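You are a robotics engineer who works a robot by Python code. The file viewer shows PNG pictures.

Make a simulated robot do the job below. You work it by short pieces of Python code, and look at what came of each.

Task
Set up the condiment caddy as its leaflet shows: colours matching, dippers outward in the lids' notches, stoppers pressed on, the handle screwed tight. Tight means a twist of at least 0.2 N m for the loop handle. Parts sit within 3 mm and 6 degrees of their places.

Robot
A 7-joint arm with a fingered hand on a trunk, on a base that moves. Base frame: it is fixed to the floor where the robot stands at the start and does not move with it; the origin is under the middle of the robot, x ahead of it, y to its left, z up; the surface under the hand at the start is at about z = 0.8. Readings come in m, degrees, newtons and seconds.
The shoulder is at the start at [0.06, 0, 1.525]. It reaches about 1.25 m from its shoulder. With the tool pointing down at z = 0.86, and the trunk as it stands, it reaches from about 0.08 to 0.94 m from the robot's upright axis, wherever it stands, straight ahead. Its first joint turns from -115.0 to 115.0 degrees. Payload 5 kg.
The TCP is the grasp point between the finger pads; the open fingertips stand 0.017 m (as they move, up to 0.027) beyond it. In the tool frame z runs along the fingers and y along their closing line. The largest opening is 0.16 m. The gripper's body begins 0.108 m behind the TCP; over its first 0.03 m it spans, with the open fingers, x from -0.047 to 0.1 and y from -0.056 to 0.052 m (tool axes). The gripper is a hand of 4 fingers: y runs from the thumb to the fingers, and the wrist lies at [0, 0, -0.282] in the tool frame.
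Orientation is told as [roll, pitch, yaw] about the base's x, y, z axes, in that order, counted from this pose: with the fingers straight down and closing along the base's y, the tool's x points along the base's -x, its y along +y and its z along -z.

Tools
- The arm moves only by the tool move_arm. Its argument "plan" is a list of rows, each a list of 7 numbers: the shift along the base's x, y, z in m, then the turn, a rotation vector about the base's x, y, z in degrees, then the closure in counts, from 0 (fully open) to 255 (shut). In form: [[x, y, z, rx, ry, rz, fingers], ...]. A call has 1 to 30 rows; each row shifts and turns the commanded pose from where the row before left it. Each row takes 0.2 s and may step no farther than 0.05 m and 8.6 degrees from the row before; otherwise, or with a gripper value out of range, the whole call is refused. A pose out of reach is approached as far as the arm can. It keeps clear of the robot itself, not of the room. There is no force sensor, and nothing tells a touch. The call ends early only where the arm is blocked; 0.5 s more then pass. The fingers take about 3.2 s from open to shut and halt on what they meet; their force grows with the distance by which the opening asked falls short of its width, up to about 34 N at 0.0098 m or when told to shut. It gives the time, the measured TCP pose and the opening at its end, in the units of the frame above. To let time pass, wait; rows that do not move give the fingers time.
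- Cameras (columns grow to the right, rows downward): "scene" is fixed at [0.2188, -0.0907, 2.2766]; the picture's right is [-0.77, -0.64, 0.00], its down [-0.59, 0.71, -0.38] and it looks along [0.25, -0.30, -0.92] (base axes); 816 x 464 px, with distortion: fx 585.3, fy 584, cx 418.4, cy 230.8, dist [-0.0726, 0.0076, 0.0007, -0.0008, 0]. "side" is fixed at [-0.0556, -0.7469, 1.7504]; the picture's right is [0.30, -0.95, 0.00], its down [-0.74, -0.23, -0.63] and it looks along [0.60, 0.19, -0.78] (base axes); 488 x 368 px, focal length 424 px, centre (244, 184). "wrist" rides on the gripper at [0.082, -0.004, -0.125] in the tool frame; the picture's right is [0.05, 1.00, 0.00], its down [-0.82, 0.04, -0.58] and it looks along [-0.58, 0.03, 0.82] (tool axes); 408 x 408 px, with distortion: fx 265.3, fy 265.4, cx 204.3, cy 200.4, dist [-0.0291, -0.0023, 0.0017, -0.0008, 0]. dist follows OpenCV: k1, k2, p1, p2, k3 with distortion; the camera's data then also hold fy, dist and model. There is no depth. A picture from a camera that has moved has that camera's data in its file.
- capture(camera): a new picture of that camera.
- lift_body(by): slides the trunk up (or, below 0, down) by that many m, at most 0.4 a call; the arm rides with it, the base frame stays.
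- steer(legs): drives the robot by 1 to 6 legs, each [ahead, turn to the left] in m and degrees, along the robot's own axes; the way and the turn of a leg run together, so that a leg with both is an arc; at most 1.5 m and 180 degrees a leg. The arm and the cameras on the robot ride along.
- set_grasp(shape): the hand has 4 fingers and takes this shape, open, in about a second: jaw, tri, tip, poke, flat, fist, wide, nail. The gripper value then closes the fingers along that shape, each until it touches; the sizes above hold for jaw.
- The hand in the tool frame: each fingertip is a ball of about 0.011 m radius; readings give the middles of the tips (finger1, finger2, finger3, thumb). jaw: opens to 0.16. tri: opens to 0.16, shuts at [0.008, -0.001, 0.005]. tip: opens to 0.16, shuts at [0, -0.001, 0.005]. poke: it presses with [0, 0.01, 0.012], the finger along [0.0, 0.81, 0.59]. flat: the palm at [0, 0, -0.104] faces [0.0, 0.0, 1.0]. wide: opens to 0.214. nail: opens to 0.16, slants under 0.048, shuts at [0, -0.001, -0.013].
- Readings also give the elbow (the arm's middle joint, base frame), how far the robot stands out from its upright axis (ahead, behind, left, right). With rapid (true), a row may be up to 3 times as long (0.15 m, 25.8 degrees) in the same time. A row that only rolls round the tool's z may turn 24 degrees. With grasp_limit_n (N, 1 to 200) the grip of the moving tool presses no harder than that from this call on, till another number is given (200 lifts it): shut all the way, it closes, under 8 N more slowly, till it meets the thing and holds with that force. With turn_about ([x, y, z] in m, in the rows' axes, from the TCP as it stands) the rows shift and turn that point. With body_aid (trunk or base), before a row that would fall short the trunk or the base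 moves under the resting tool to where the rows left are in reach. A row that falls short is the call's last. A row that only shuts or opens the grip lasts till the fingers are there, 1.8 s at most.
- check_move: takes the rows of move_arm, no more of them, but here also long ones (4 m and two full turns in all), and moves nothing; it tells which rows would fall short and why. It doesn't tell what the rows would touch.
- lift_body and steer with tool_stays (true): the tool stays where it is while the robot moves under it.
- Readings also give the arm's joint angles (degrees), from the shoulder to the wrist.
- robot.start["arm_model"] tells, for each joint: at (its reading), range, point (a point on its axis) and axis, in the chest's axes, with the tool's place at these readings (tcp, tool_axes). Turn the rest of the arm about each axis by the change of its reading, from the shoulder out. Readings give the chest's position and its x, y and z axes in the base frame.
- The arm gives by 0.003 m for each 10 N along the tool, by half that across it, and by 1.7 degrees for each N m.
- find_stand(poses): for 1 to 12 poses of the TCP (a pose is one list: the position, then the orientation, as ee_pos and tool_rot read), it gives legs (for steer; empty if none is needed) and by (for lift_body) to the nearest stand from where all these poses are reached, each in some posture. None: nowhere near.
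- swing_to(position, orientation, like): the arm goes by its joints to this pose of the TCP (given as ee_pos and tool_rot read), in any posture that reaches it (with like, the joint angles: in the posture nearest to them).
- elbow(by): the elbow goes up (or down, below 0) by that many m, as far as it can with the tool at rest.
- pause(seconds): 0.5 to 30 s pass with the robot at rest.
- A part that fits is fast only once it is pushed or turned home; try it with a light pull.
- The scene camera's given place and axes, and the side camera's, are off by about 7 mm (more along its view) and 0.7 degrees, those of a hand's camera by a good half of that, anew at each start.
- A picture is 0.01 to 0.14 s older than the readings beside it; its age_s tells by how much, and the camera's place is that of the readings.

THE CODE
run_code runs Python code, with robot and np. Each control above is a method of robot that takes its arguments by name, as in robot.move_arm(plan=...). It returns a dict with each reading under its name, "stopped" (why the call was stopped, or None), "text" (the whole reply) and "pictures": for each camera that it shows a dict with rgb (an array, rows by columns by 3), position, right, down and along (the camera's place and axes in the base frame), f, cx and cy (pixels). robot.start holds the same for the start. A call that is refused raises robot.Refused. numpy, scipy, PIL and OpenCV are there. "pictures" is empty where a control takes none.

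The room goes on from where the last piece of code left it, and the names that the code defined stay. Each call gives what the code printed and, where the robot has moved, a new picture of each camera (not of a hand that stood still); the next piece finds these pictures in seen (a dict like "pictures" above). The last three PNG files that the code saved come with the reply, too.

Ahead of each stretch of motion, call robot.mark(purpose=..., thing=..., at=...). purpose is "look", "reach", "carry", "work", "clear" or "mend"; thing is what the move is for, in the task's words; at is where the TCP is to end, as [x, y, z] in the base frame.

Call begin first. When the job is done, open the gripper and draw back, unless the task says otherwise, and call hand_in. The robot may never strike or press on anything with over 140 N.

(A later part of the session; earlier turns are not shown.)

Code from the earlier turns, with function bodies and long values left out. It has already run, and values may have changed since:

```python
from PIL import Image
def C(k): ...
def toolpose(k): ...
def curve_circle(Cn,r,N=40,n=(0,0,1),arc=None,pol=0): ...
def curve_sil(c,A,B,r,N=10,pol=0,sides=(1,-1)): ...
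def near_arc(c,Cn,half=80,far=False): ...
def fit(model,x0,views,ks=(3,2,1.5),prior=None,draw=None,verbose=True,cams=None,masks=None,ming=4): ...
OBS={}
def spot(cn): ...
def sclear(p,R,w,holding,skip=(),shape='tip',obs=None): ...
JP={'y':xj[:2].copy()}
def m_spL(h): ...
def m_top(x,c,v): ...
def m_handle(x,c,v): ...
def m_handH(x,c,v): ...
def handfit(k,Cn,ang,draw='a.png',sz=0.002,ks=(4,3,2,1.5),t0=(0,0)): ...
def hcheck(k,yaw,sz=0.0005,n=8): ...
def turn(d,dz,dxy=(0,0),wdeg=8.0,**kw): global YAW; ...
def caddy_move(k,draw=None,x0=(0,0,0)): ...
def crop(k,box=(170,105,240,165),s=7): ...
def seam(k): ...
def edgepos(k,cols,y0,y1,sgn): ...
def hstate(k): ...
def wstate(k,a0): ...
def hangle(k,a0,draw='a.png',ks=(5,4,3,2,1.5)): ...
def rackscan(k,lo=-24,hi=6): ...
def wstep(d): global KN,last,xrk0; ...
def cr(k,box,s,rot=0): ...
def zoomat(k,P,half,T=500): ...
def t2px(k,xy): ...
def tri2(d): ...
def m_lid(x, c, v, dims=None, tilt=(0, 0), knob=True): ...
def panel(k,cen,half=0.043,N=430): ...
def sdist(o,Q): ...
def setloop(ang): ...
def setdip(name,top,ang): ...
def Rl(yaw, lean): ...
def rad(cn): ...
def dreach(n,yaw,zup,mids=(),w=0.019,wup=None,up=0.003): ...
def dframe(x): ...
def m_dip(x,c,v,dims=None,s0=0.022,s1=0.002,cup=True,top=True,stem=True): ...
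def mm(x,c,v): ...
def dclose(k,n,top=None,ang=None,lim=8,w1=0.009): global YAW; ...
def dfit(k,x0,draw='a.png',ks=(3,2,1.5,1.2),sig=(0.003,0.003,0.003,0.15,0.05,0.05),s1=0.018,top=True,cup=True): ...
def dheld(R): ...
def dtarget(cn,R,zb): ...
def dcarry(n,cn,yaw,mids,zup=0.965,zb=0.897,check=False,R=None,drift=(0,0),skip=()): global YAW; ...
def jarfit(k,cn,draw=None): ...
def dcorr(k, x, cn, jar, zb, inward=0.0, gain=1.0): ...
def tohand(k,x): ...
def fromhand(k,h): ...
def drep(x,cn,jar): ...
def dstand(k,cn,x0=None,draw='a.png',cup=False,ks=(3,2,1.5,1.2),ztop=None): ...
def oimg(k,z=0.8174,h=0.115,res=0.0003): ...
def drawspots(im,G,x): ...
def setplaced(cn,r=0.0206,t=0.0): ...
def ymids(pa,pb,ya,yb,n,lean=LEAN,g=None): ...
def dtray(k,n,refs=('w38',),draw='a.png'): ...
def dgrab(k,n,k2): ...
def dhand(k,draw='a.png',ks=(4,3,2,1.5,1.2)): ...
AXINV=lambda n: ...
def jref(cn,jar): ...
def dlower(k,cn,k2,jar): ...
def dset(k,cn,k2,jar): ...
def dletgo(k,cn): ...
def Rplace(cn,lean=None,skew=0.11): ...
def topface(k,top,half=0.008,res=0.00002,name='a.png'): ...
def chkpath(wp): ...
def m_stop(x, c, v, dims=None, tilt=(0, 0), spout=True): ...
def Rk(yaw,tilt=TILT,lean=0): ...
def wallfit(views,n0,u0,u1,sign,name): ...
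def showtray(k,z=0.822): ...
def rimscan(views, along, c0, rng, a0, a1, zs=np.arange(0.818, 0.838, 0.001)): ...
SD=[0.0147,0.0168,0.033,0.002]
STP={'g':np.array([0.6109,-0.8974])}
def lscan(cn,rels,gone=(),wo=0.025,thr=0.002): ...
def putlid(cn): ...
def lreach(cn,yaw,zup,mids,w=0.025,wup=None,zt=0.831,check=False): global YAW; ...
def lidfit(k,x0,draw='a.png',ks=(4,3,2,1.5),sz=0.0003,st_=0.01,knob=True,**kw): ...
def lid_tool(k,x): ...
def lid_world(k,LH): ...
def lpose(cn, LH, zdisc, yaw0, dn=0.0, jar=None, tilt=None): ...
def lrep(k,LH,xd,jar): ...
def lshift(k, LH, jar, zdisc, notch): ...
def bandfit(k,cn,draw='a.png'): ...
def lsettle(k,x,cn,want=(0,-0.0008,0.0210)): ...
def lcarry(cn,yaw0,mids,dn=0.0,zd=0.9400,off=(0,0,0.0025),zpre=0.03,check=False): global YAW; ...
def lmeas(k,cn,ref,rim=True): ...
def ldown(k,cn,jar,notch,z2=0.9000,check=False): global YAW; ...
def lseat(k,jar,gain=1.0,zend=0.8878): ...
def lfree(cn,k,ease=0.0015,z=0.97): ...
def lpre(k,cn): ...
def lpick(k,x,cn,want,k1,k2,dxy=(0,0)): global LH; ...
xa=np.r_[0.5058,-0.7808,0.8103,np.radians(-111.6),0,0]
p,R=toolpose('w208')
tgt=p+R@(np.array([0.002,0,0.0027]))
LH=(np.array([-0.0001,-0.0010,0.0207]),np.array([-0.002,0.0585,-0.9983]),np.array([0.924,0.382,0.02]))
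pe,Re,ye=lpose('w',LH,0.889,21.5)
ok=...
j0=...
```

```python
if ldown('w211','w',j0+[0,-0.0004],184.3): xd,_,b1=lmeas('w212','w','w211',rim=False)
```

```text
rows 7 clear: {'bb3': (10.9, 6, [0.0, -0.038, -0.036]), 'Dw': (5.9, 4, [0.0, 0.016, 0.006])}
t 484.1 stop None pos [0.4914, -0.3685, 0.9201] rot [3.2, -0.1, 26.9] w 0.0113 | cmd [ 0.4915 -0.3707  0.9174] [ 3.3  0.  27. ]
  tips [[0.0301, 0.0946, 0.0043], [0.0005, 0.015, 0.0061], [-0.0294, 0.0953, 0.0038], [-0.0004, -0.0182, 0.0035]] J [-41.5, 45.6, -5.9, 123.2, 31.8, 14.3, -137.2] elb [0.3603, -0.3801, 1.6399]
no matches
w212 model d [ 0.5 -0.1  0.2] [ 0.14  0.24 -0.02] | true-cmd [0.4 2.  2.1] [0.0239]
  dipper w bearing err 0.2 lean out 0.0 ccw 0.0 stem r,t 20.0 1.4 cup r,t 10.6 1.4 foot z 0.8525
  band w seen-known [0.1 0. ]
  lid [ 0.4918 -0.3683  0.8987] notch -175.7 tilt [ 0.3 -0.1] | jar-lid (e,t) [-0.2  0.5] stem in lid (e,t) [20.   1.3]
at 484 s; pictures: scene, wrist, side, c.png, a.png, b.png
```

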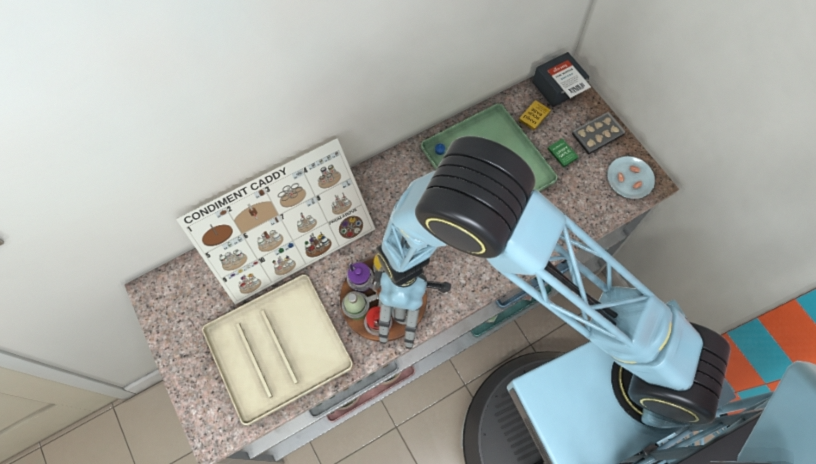

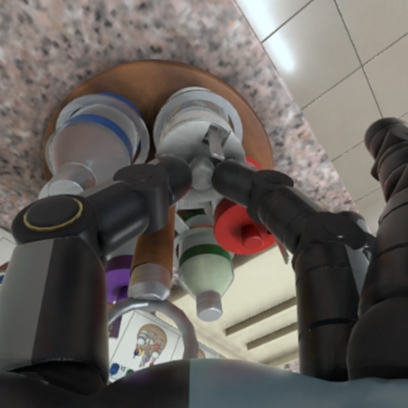

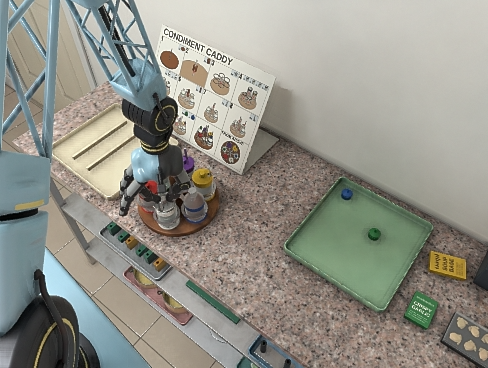

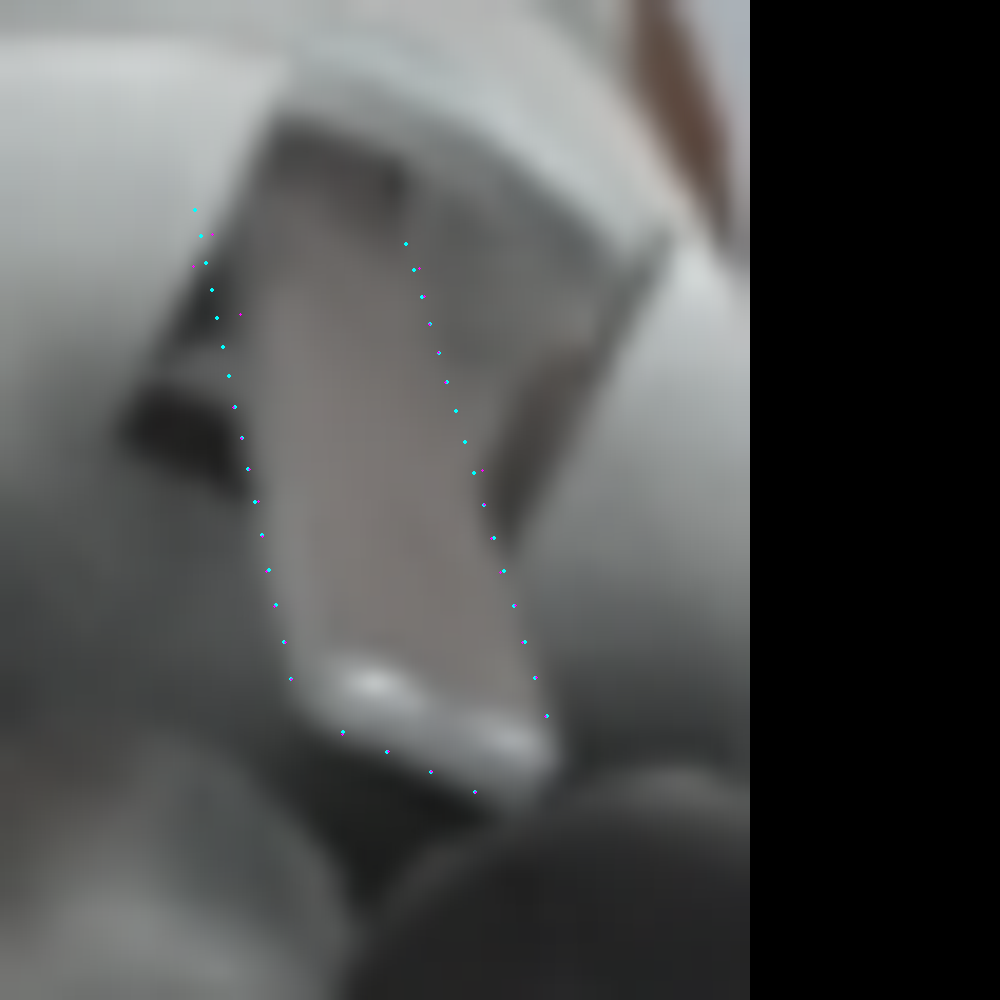

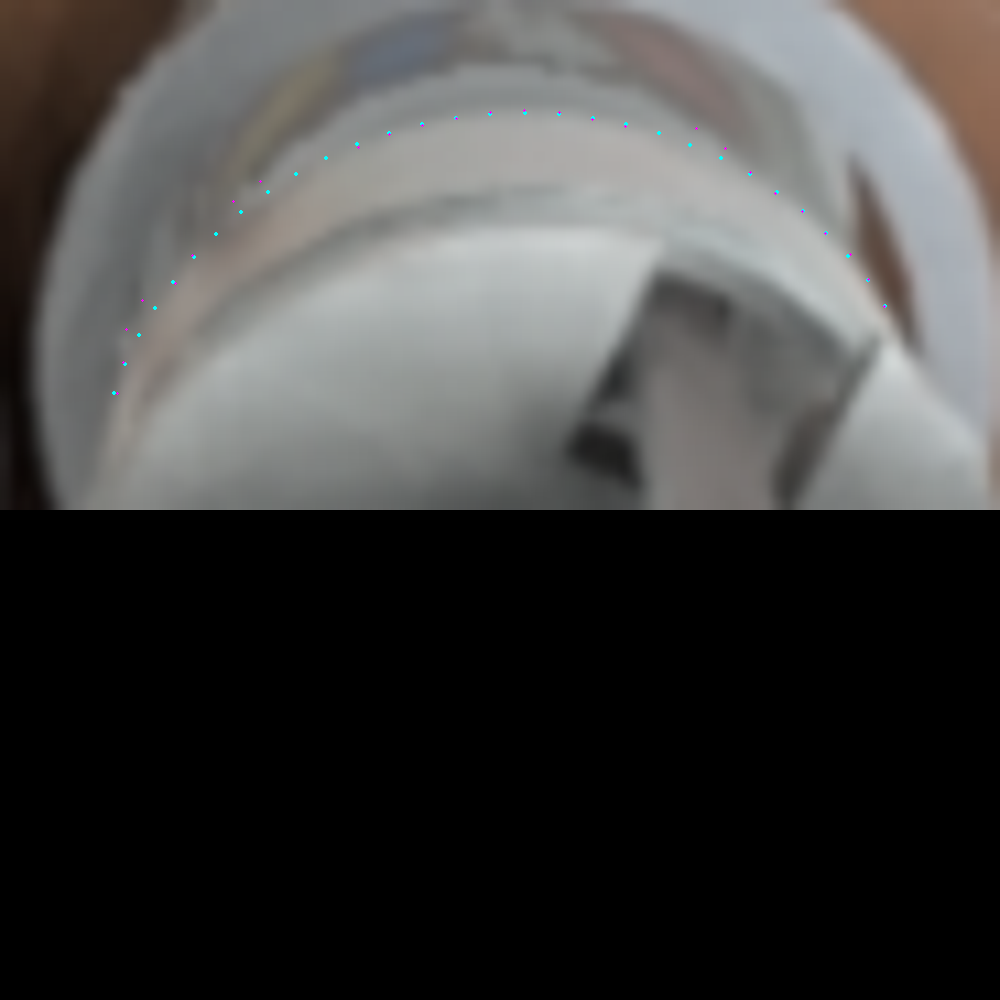

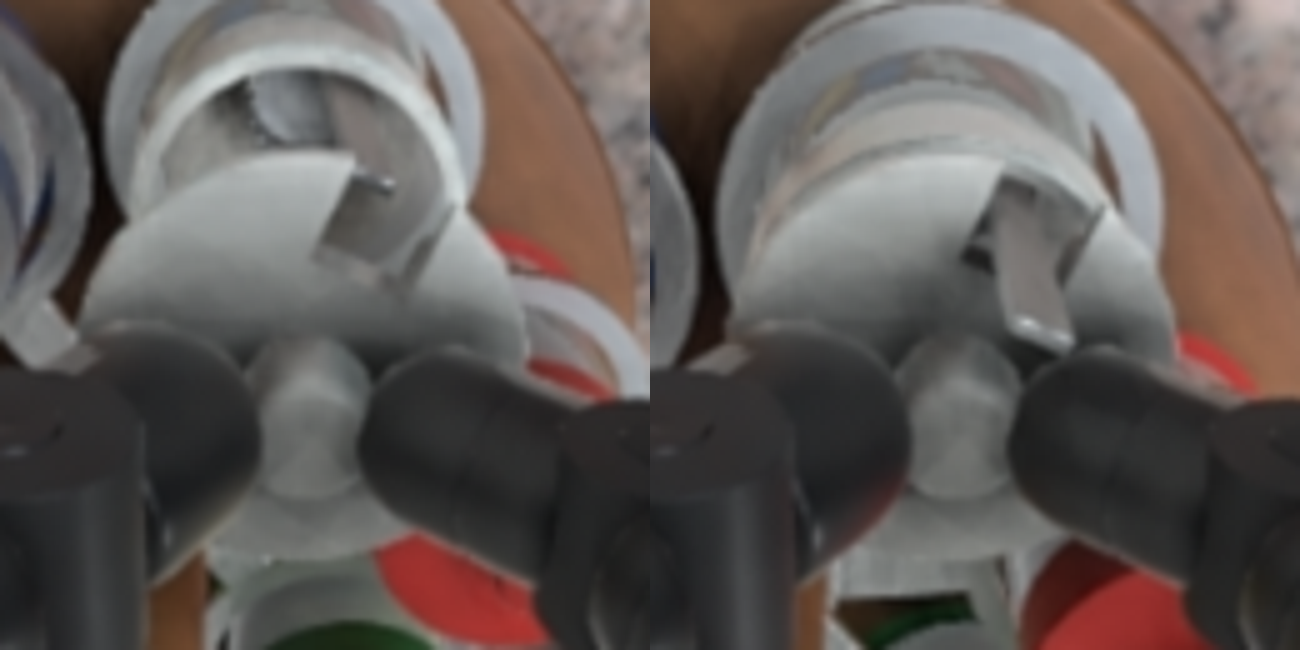

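```python
lseat('w212',b1,zend=0.8880)
xd,_,b2=lmeas('w213','w','w212',rim=False)
```

```text
t 485.4 stop None pos [0.4911, -0.369, 0.9112] rot [3.2, -0.1, 26.9] w 0.0114 | cmd [ 0.4917 -0.3712  0.9066] [ 3.3  0.  27. ]
  tips [[0.0299, 0.0936, 0.004], [0.0005, 0.015, 0.0061], [-0.0294, 0.0953, 0.0038], [-0.0004, -0.0182, 0.0035]] J [-40.9, 46.6, -5.2, 122.9, 31.7, 13.4, -137.3] elb [0.3654, -0.3782, 1.6342]
no matches
w213 model d [ 0.2 -0.  -0.3] [-0.03  0.17 -0.12] | true-cmd [0.3 2.8 3.4] [0.0196]
  dipper w bearing err -1.2 lean out 0.0 ccw 0.0 stem r,t 20.3 1.1 cup r,t 10.9 1.3 foot z 0.8525
  band w seen-known [-0.2  0.3]
  lid [ 0.492  -0.3681  0.8893] notch -175.7 tilt [0.2 0.1] | jar-lid (e,t) [0.2 0.4] stem in lid (e,t) [20.4  1.2]
at 485 s; pictures: scene, wrist, side, c.png, a.png, b.png
```

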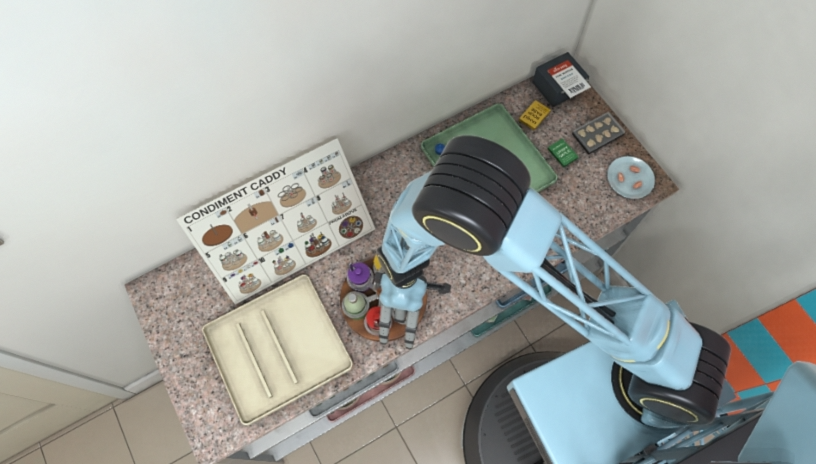

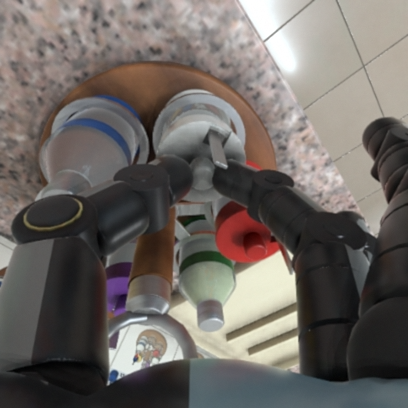

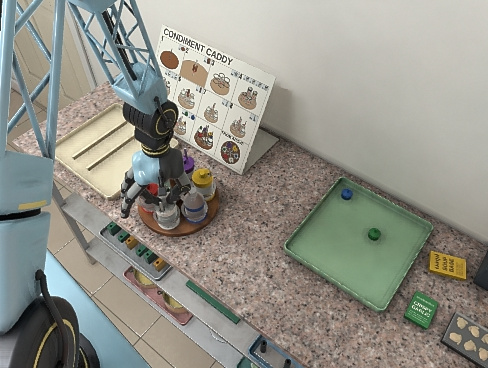

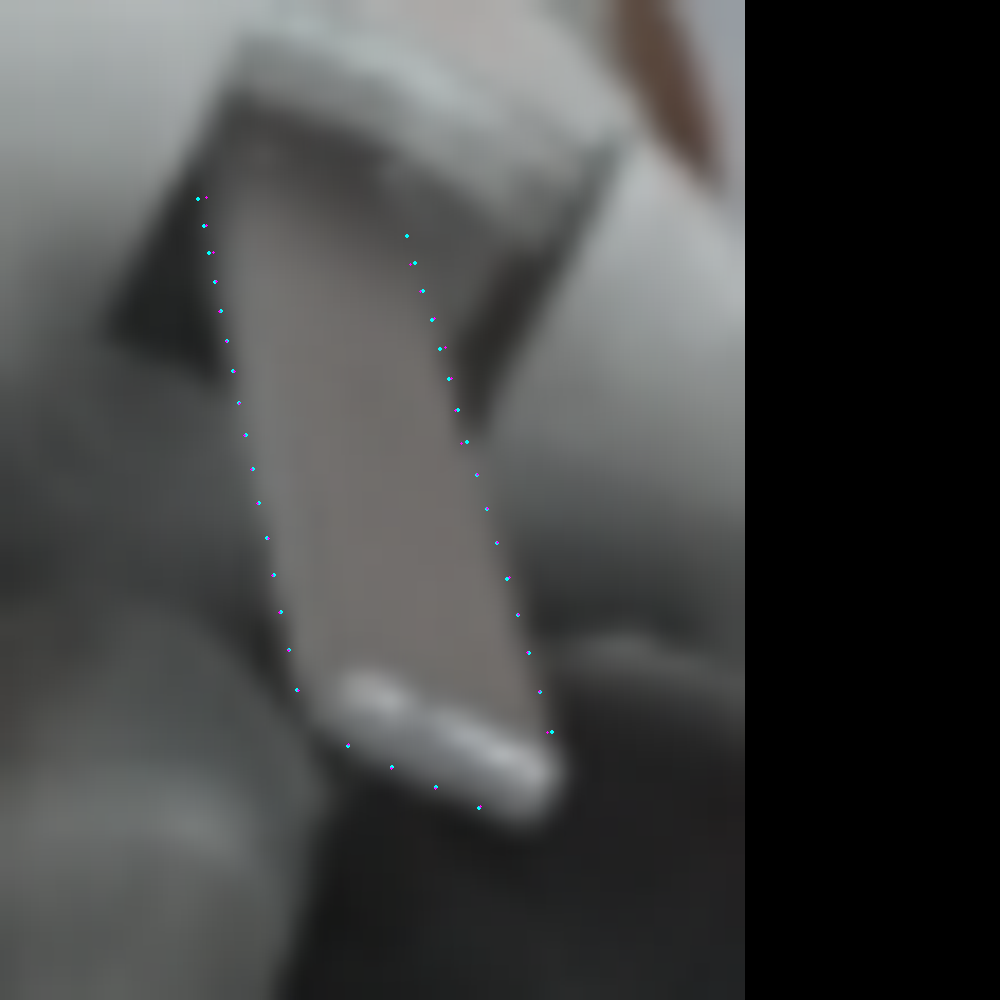

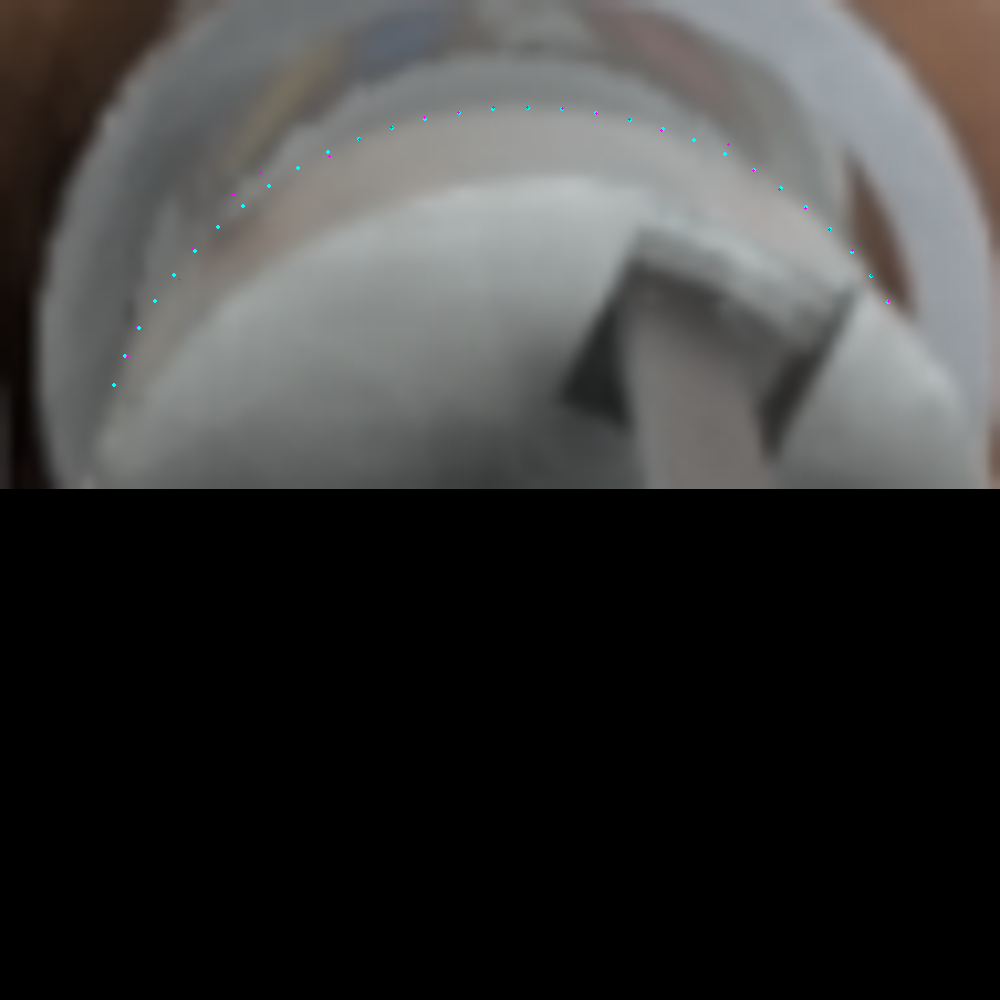

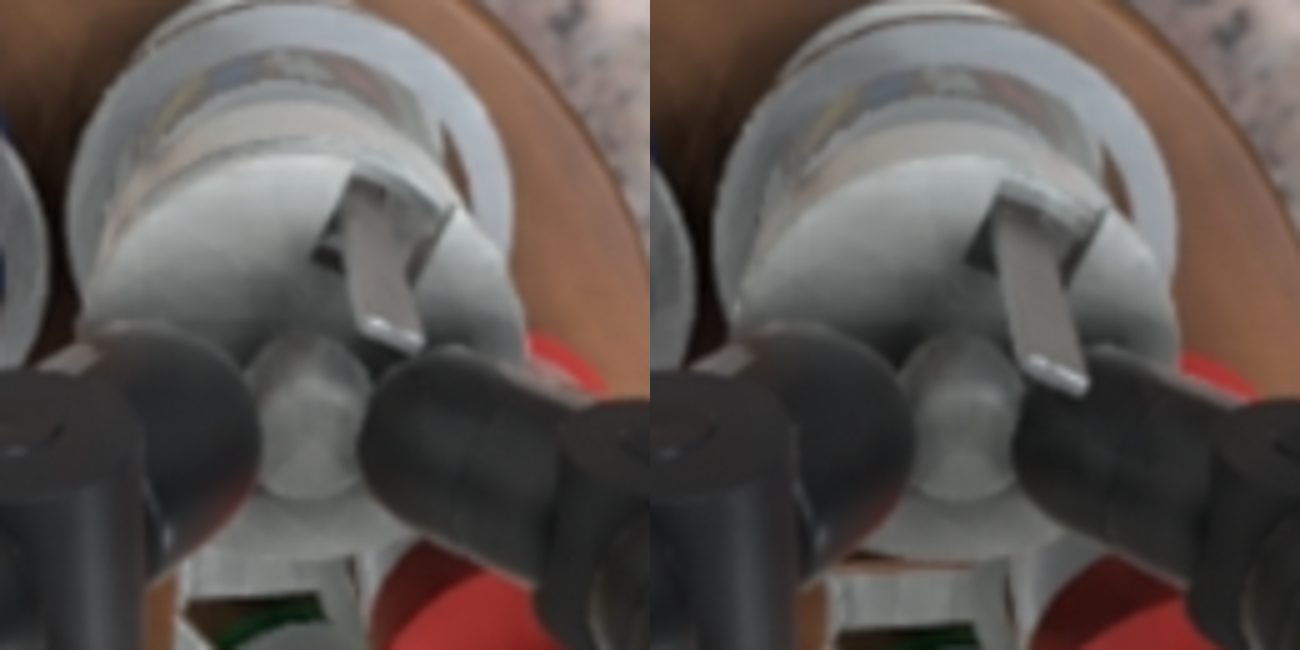

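```python
lfree('w','w214',ease=0.001)
```

```text
t 487.9 stop None pos [0.4908, -0.3697, 0.9111] rot [3.2, -0.1, 26.9] w 0.0276 | cmd [ 0.4917 -0.3712  0.9076] [ 3.3  0.  27. ]
  tips [[0.03, 0.1202, -0.01], [-0.0001, 0.0226, 0.0069], [-0.0297, 0.1242, -0.0142], [0.0001, -0.0297, 0.0041]] J [-40.8, 46.6, -5.2, 123.0, 31.7, 13.3, -137.3] elb [0.3653, -0.3811, 1.6353]
rows 5 clear: {'bb3': (9.5, 0, [0.0, -0.038, -0.03]), 'Dw': (8.4, 1, [0.0, 0.023, 0.006])}
t 489.3 stop None pos [0.4899, -0.369, 0.9721] rot [3.2, -0.2, 26.9] w 0.0248 | cmd [ 0.4917 -0.3712  0.97  ] [ 3.3  0.  27. ]
  tips [[0.0295, 0.1247, -0.0151], [0.0002, 0.0227, 0.0062], [-0.0296, 0.1224, -0.0123], [-0.0003, -0.0246, 0.0037]] J [-45.0, 39.6, -10.2, 124.8, 30.7, 19.3, -135.7] elb [0.3245, -0.3672, 1.6809]
w214 n 100 mad mm 0.08 d [ 1.   0.2 -1. ] [-0.   -0.01 -0.07] sd [0.09 0.13 0.18] | true-cmd [-1.6  1.4  1.8] [ 0.15 -0.1  -0.1 ]
  lid [ 0.4906 -0.3689  0.8919] notch 181.6 tilt [-0.1  0. ]
  dipper w bearing err -3.2 lean out 0.0 ccw 0.0 stem r,t 21.5 2.6 cup r,t 12.1 3.2 foot z 0.8525
  band w seen-known [-0.1  2.3]
lid-spot [-1.3  0.6] notch err -0.9
at 489 s; pictures: scene, wrist, side, b.png, a.png
```

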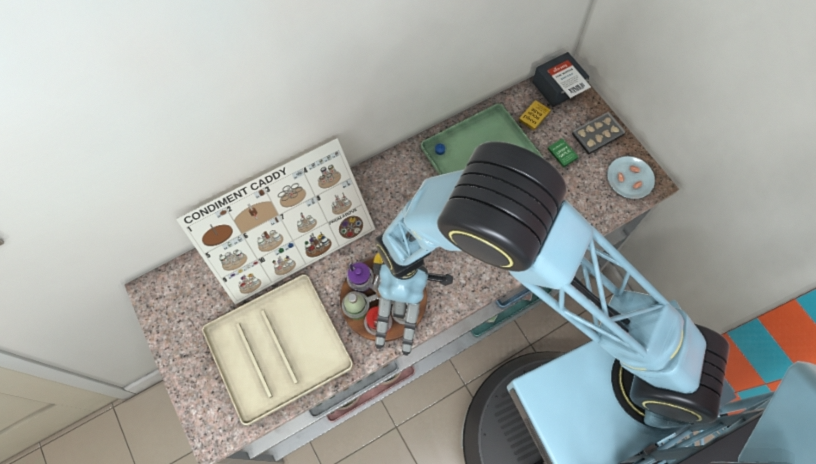

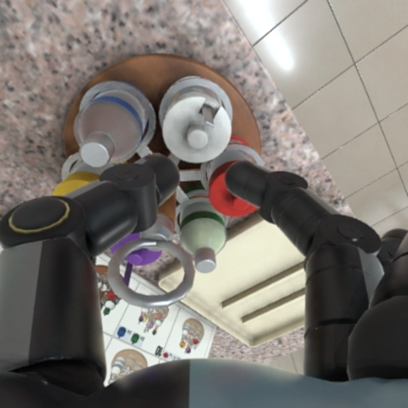

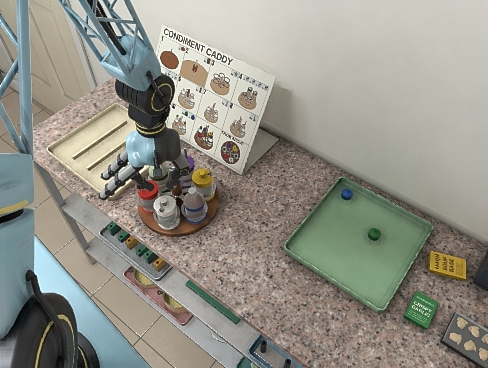

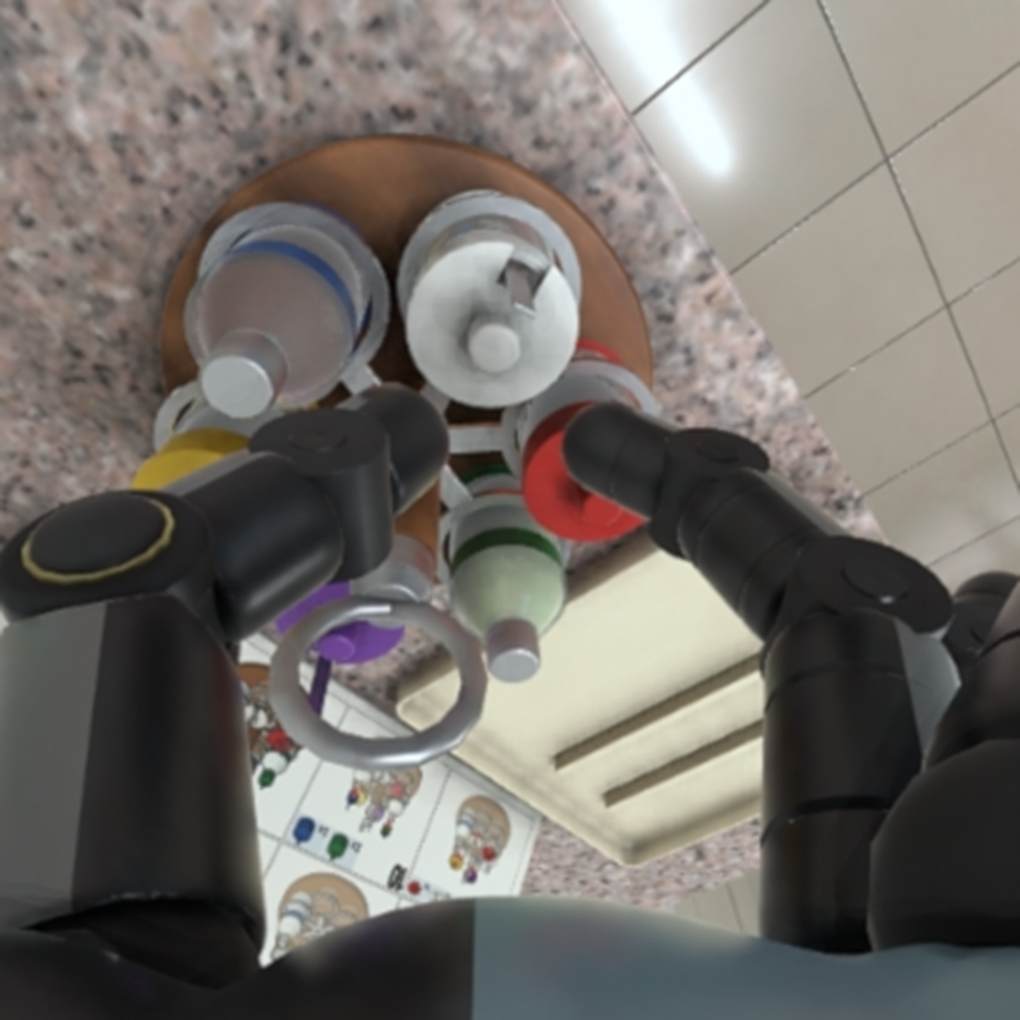

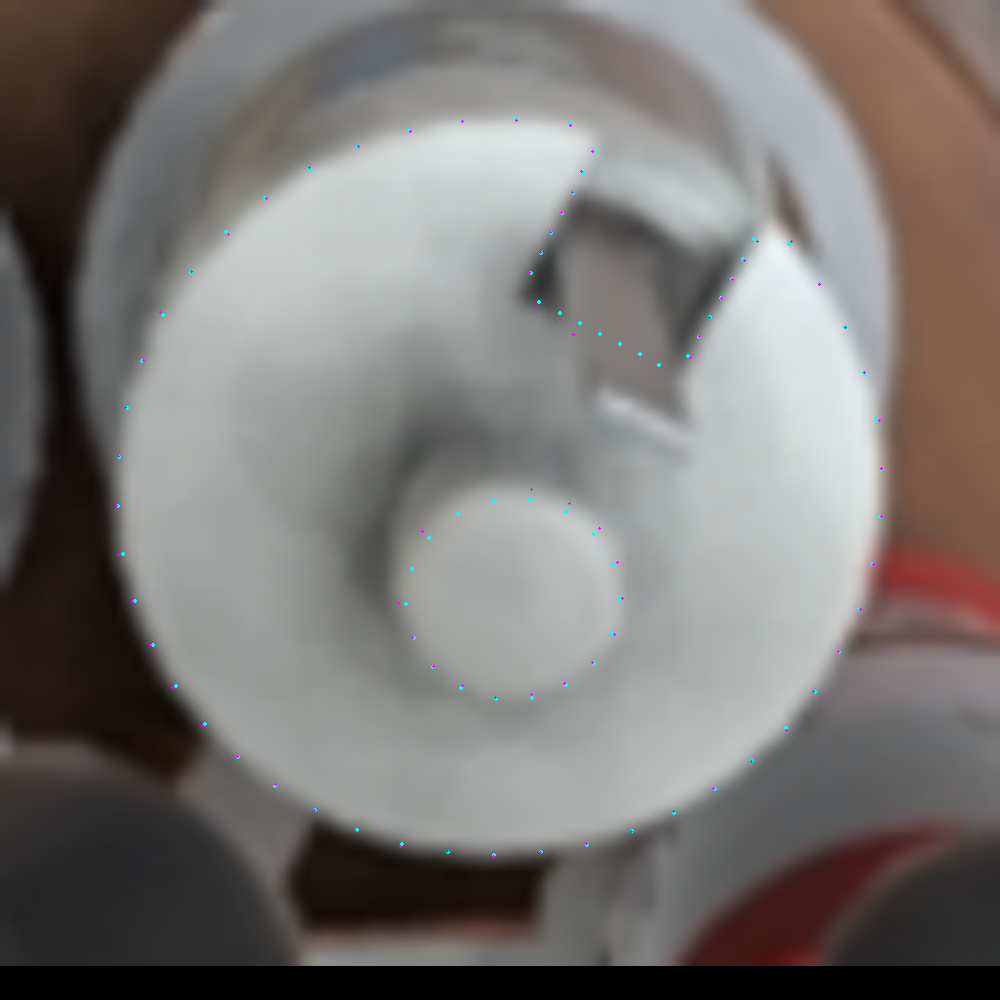

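```python
print(SD,STP,{k:OBS[k] for k in ('bb','bb2','bb3','sb','sb2','gB','wall')})
def m_neck(x,c,v,r=0.0108,h=0.015):
    top=np.array(x[:3]); d=top[:2]-c['position'][:2] if 'position' in c else None
    return [curve_circle(top,r,28)]
print(C('w214').keys())
```

```text
[0.0147, 0.0168, 0.033, 0.002] {'g': array([ 0.6109, -0.8974]), 'b': array([ 0.7221, -0.8096])} {'bb': ('cyl', np.float64(0.5311621095554734), np.float64(-0.43148754774856496), 0.0268, 0.79, 0.8834), 'bb2': ('cyl', np.float64(0.5311621095554734), np.float64(-0.43148754774856496), 0.02, 0.79, 0.8954), 'bb3': ('cyl', np.float64(0.5311621095554734), np.float64(-0.43148754774856496), 0.011, 0.79, 0.9204), 'sb': ('cyl', np.float64(0.7220878498328437), np.float64(-0.8095654730245246), 0.0148, 0.79, 0.822), 'sb2': ('cyl', np.float64(0.7220878498328437), np.float64(-0.8095654730245246), 0.004, 0.79, 0.836), 'gB': ('box', 0.994, 1.0, -0.75, -0.465, 0.79, 0.824), 'wall': ('box', 1.04, 1.2, -2, 2, 0.79, 3)}
dict_keys(['position', 'right', 'down', 'along', 'f', 'cx', 'cy', 'fy', 'dist', 'model', 'age_s', 'rgb', 'rgbf', 'sd', 'ee', 'rot', 'cp', 'cR', 'tips', 'J'])
at 489 s; pictures: none, as the robot has not moved
```

```python
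NK={}
def m_neck(x,c,v):
    top=np.array(x[:3]); r=x[3] if len(x)>3 else 0.0108
    return [curve_circle(top,r,24)]+curve_sil(c,top-[0,0,0.013],top-[0,0,0.002],r,5)
NK['g']=fit(m_neck,[*JP['g'],0.9204,0.0108],['w211','w212','w213','w214'],ks=(3,2,1.5),ming=2,draw='a.png'); print((NK['g'][:2]-JP['g'])*1000,(NK['g'][:2]-spot('g'))*1000)
NK['b']=fit(m_neck,[*JP['b'],0.9204,0.0108],['w211','w214','w205','w206'],ks=(3,2,1.5),ming=2,draw='b.png'); print((NK['b'][:2]-JP['b'])*1000,(NK['b'][:2]-spot('b'))*1000)
Image.fromarray(np.vstack([np.hstack([zoomat(k,np.r_[STP['g'],0.817],32,400) for k in ('w194','w196','w201')]),np.hstack([zoomat('w201',np.r_[STP['b'],0.817],32,400),zoomat('w202',np.r_[STP['b'],0.817],32,400),zoomat('w188',np.r_[STP['g'],0.817],32,400)])])).save('c.png')
```

```text
x [ 0.5968 -0.3012  0.9216  0.0105] sd(mm) [0.45 0.3  0.37 0.05] n 126 mad px 0.35
[-1.8004 -0.2665] [-1.6759  0.3433]
x [ 0.5312 -0.4311  0.9207  0.0095] sd(mm) [0.06 0.04 0.07 0.03] n 109 mad px 0.34
[0.0845 0.358 ] [ 0.1629 -0.0822]
at 489 s; pictures: a.png, b.png, c.png
```

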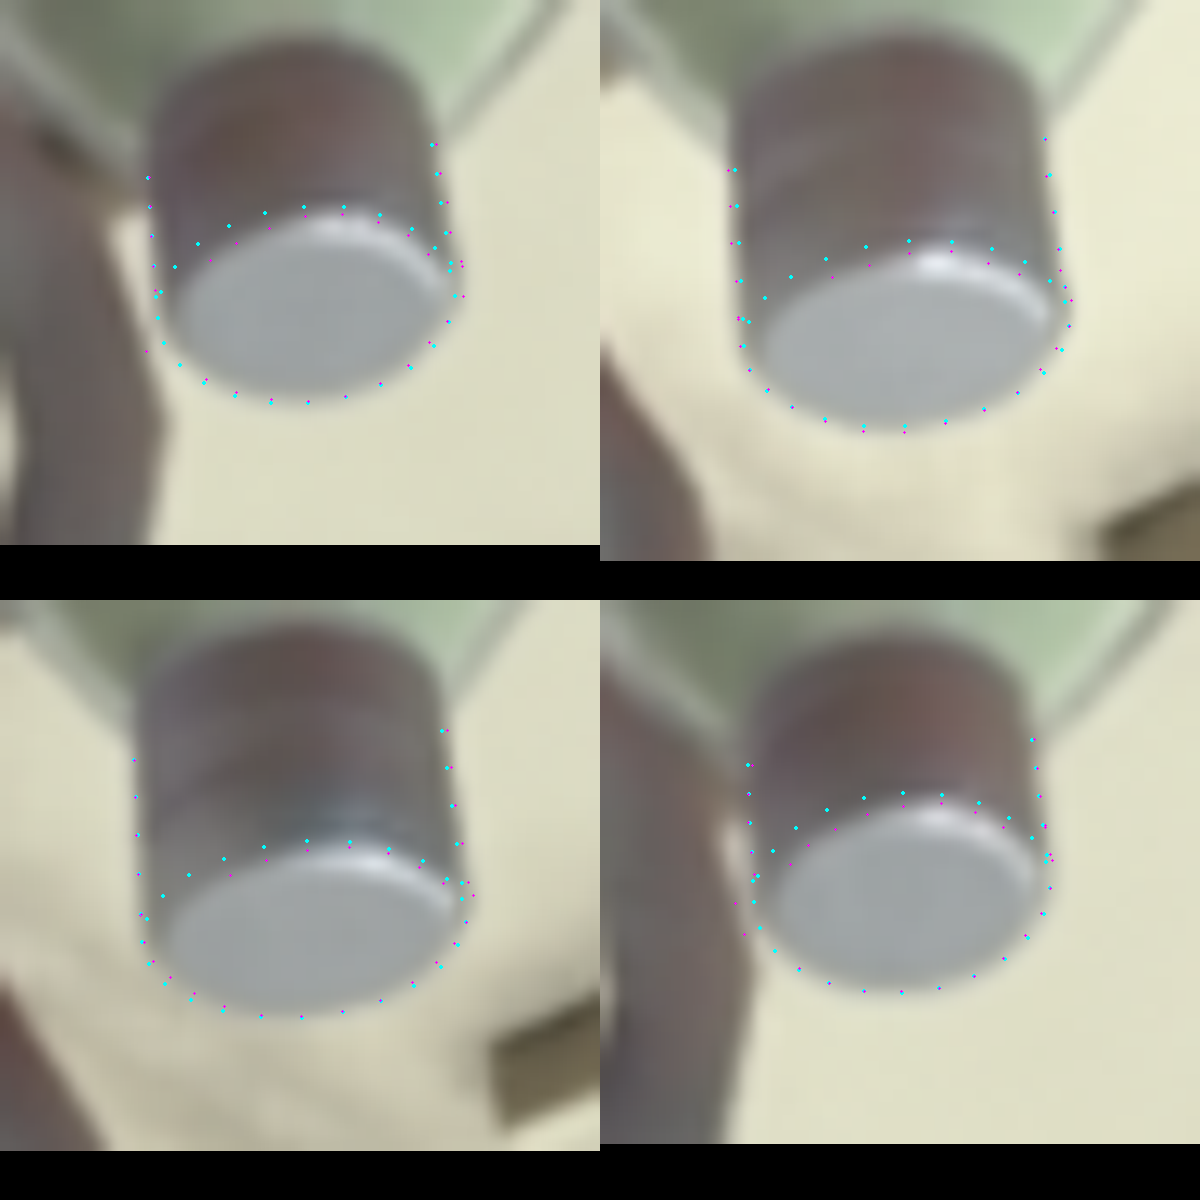

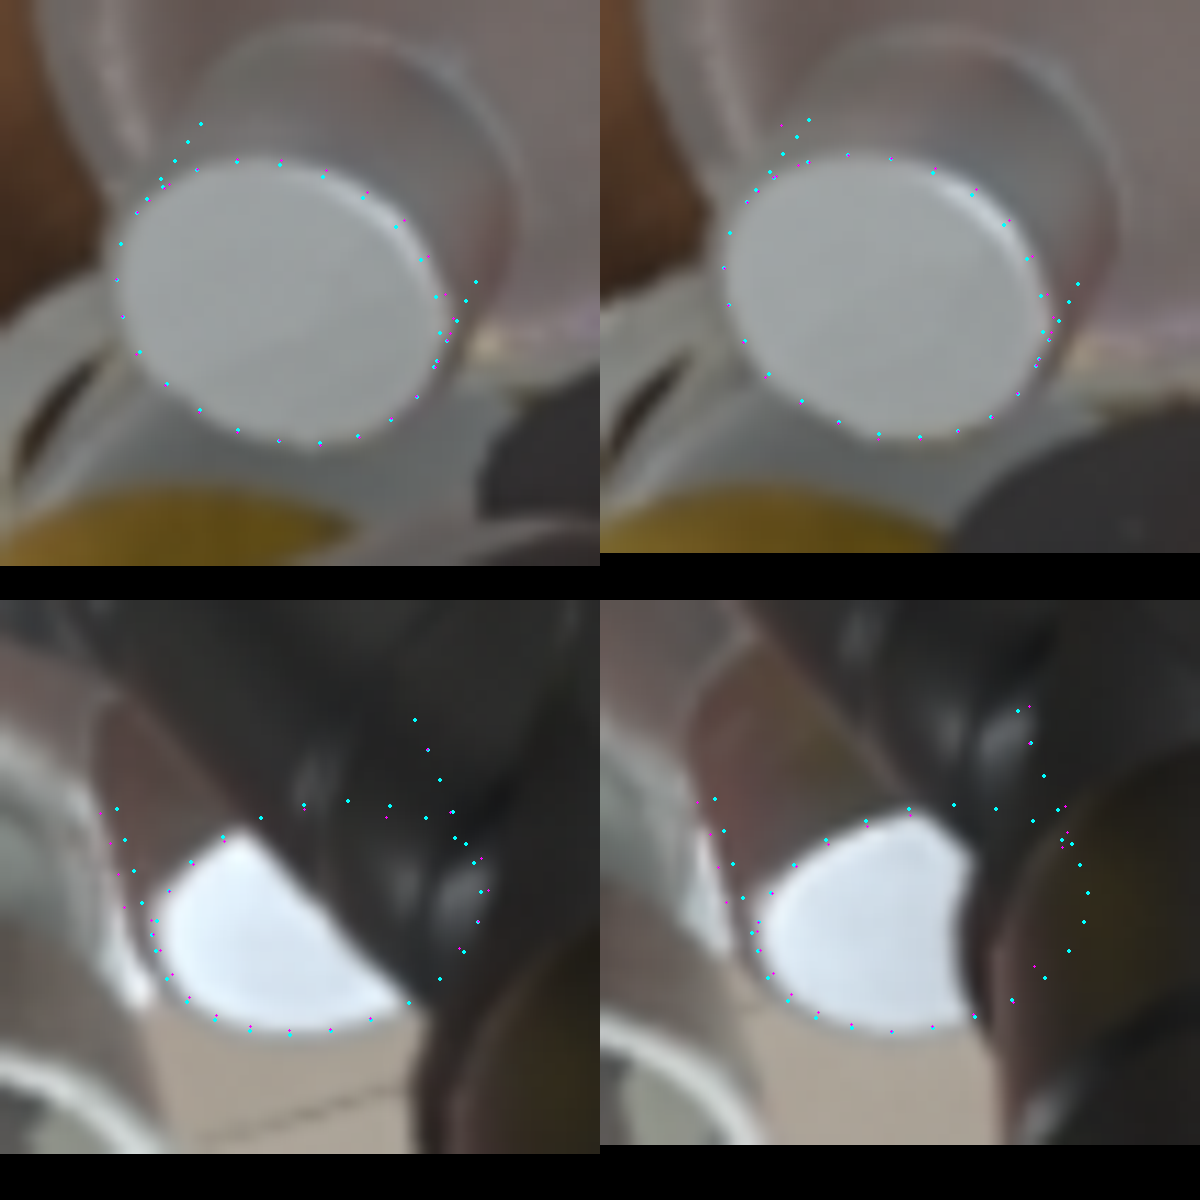

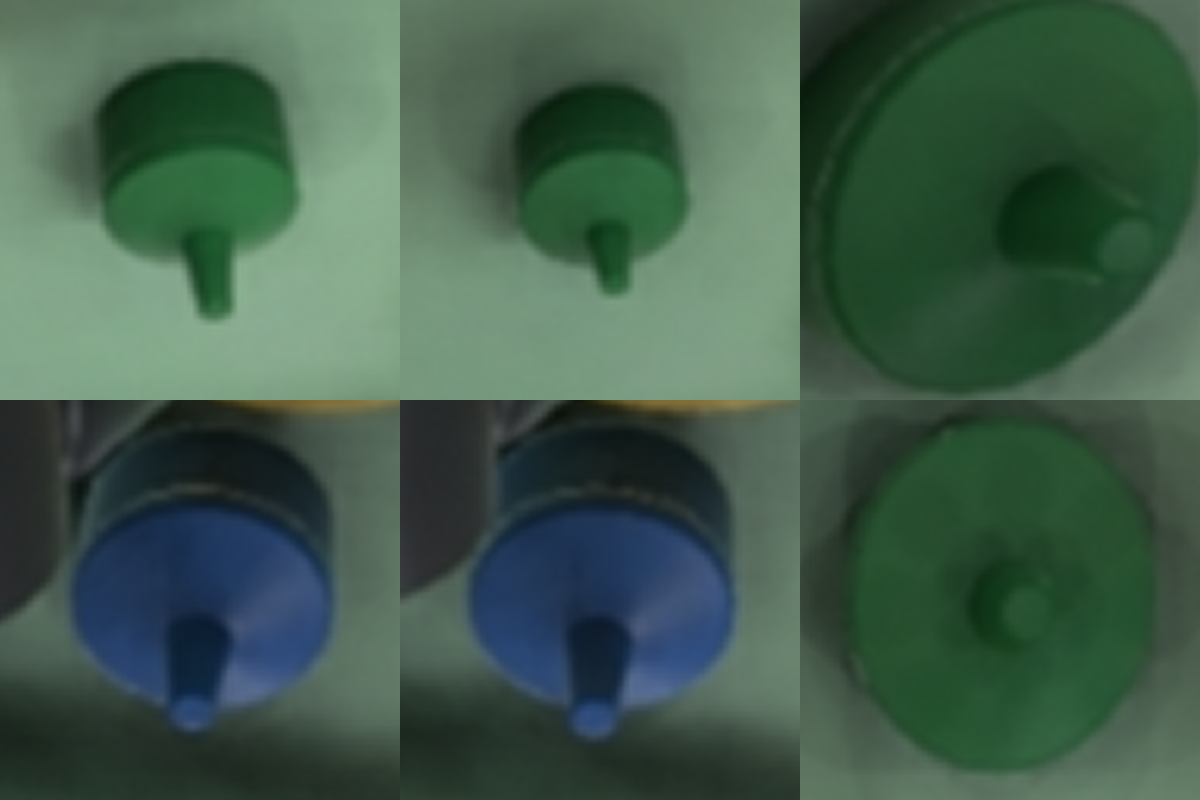

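```python
def m_neck(x,c,v,topf=True):
    top=np.array([x[0],x[1],x[2]])
    L=curve_sil(c,top-[0,0,0.013],top-[0,0,0.003],0.0108,5)+[curve_circle(top-[0,0,0.015],0.0108,12,arc=near_arc(c,top,65))]
    if topf: L+=[curve_circle(top,0.0097,24)]
    return L
NK['g']=fit(m_neck,[*JP['g'],0.9206],['w211','w212','w213','w214','w190','w191'],ks=(3,2,1.5),ming=2,draw='a.png',prior=lambda x:[(x[2]-0.9206)/0.0001]); print((NK['g'][:2]-JP['g'])*1000,(NK['g'][:2]-spot('g'))*1000)
xs=fit(lambda x,c,v:m_stop([x[0],x[1],0.8025],c,v,dims=[x[2],x[3],x[4],0.002]),[*STP['g'],0.0147,0.0168,0.033],['w194','w196','w188','w203','w187','w201'],ks=(3,2,1.5),ming=2,draw='b.png')
xs2=fit(lambda x,c,v:m_stop([x[0],x[1],0.8025],c,v,dims=[xs[2],xs[3],xs[4],0.002]),[*STP['b']],['w201','w202'],ks=(3,2,1.5),ming=2,draw='c.png')
def sscan(P,yaws,tilt,wo,skip,wh=0.027):
    out=[]
    for y in yaws:
        R=Rk(y,tilt); p=np.array(P)-R@np.array([0,0,0.0055]); a=sclear(p,R,wo,False,skip=skip); b=sclear(p,R,wh,True,skip=skip)
        out.append('%d:%.0f%s/%.0f%s'%(y,a[0]*1000,a[1],b[0]*1000,b[1]))
    print(' '.join(out))
print('tray g'); sscan([*STP['g'],0.8165],range(-320,20,20),3.3,0.042,['sg','sg2','gfloor','table'])
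for tl in (0,3.3):
    print('tray b',tl); sscan([*STP['b'],0.8165],range(-330,20,10),tl,0.040,['sb','sb2','gfloor','table'])
print('caddy g'); sscan([*JP['g'],0.917],range(-190,-40,10),3.3,0.042,['bg','bg2','bg3'])
print('caddy b'); sscan([*JP['b'],0.917],range(-10,150,10),3.3,0.042,['bb','bb2','bb3'])
```

```text
x [ 0.5982 -0.3001  0.9207] sd(mm) [0.07 0.04 0.06] n 245 mad px 0.38
[-0.4361  0.8213] [-0.3115  1.4311]
x [ 0.6107 -0.897   0.0148  0.0165  0.0325] sd(mm) [0.03 0.02 0.02 0.07 0.13] n 329 mad px 0.37
x [ 0.7219 -0.8091] sd(mm) [0.04 0.06] n 117 mad px 0.37
tray g
-320:53gF/59gB -300:48gF/54gB -280:46gR/47gR -260:15gR/20gR -240:10gR/2gR -220:10gR/-5gR -200:11gR/-1gR -180:10gR/-5gR -160:10gR/2gR -140:10gB/6gB -120:10gB/5gB -100:10gB/5gB -80:10gB/6gB -60:7sb2/19gB -40:4sb2/19sb -20:27sb/27sb 0:33gL/49gR
tray b 0
-330:-2gB/-4gL -320:-5gB/-0gB -310:-7gB/-2gB -300:-8gB/-13gL -290:-9gB/-4gB -280:-8gB/-3gB -270:-7gB/-2gB -260:-5gB/-0gB -250:-2gB/3gB -240:-1wall/-1wall -230:-8wall/-8wall -220:-14wall/-14wall -210:-17wall/-17wall -200:-17wall/-17wall -190:-15wall/-15wall -180:-11wall/-11wall -170:-14wall/-4wall -160:-29wall/-9gB -150:-41wall/-17wall -140:-49wall/-22wall -130:-53wall/-25wall -120:-54wall/-24wall -110:-51wall/-20wall -100:-54wall/-24wall -90:-53wall/-25wall -80:-49wall/-22wall -70:-41wall/-17wall -60:-29wall/-9wall -50:-14wall/1wall -40:-4gL/-1gL -30:-6gL/-2gL -20:-6gL/-3gL -10:-6gL/-2gL 0:-4gL/-1gL 10:-2gL/1gL
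tray b 3.3
-330:-3gB/-4gL -320:-6gB/-1gB -310:-9gB/-3gB -300:-10gB/-12gL -290:-11gB/-5gB -280:-10gB/-4gB -270:-9gB/-3gB -260:-6gB/-1gB -250:-3gB/1gB -240:-6wall/-6wall -230:-12wall/-12wall -220:-16wall/-16wall -210:-18wall/-18wall -200:-17wall/-17wall -190:-14wall/-14wall -180:-9wall/-9wall -170:-13wall/-1wall -160:-28wall/-9gB -150:-40wall/-17wall -140:-48wall/-22wall -130:-52wall/-25wall -120:-53wall/-24wall -110:-49wall/-20wall -100:-53wall/-24wall -90:-52wall/-25wall -80:-48wall/-22wall -70:-40wall/-17wall -60:-28wall/-9wall -50:-13wall/1wall -40:-2gL/1gL -30:-3gL/0gL -20:-4gL/-0gL -10:-3gL/0gL 0:-2gL/1gL 10:-0gL/3gL
caddy g
-190:-13loop/-15loop -180:-17loop/-16loop -170:-7loop/-7loop -160:6loop/3Dp -150:18loop/2Dp -140:21jp/13Dp -130:22jp/10Dp -120:21jr/1Dp -110:18jr/7Dp -100:17jr/18Dp -90:16jr/20loop -80:12loop/11loop -70:2loop/1loop -60:-8loop/-9loop -50:-18loop/-19loop
caddy b
-10:-13loop/-15loop 0:-17loop/-15loop 10:-8loop/-7loop 20:6loop/2Dw 30:18loop/1Dw 40:22jw/12Dw 50:23jw/9Dw 60:21jy/-1Dw 70:19jy/6Dw 80:17jy/17Dw 90:17jy/20loop 100:13loop/11loop 110:3loop/2loop 120:-7loop/-8loop 130:-17loop/-18loop 140:-21loop/-20loop
at 489 s; pictures: a.png, b.png, c.png
```

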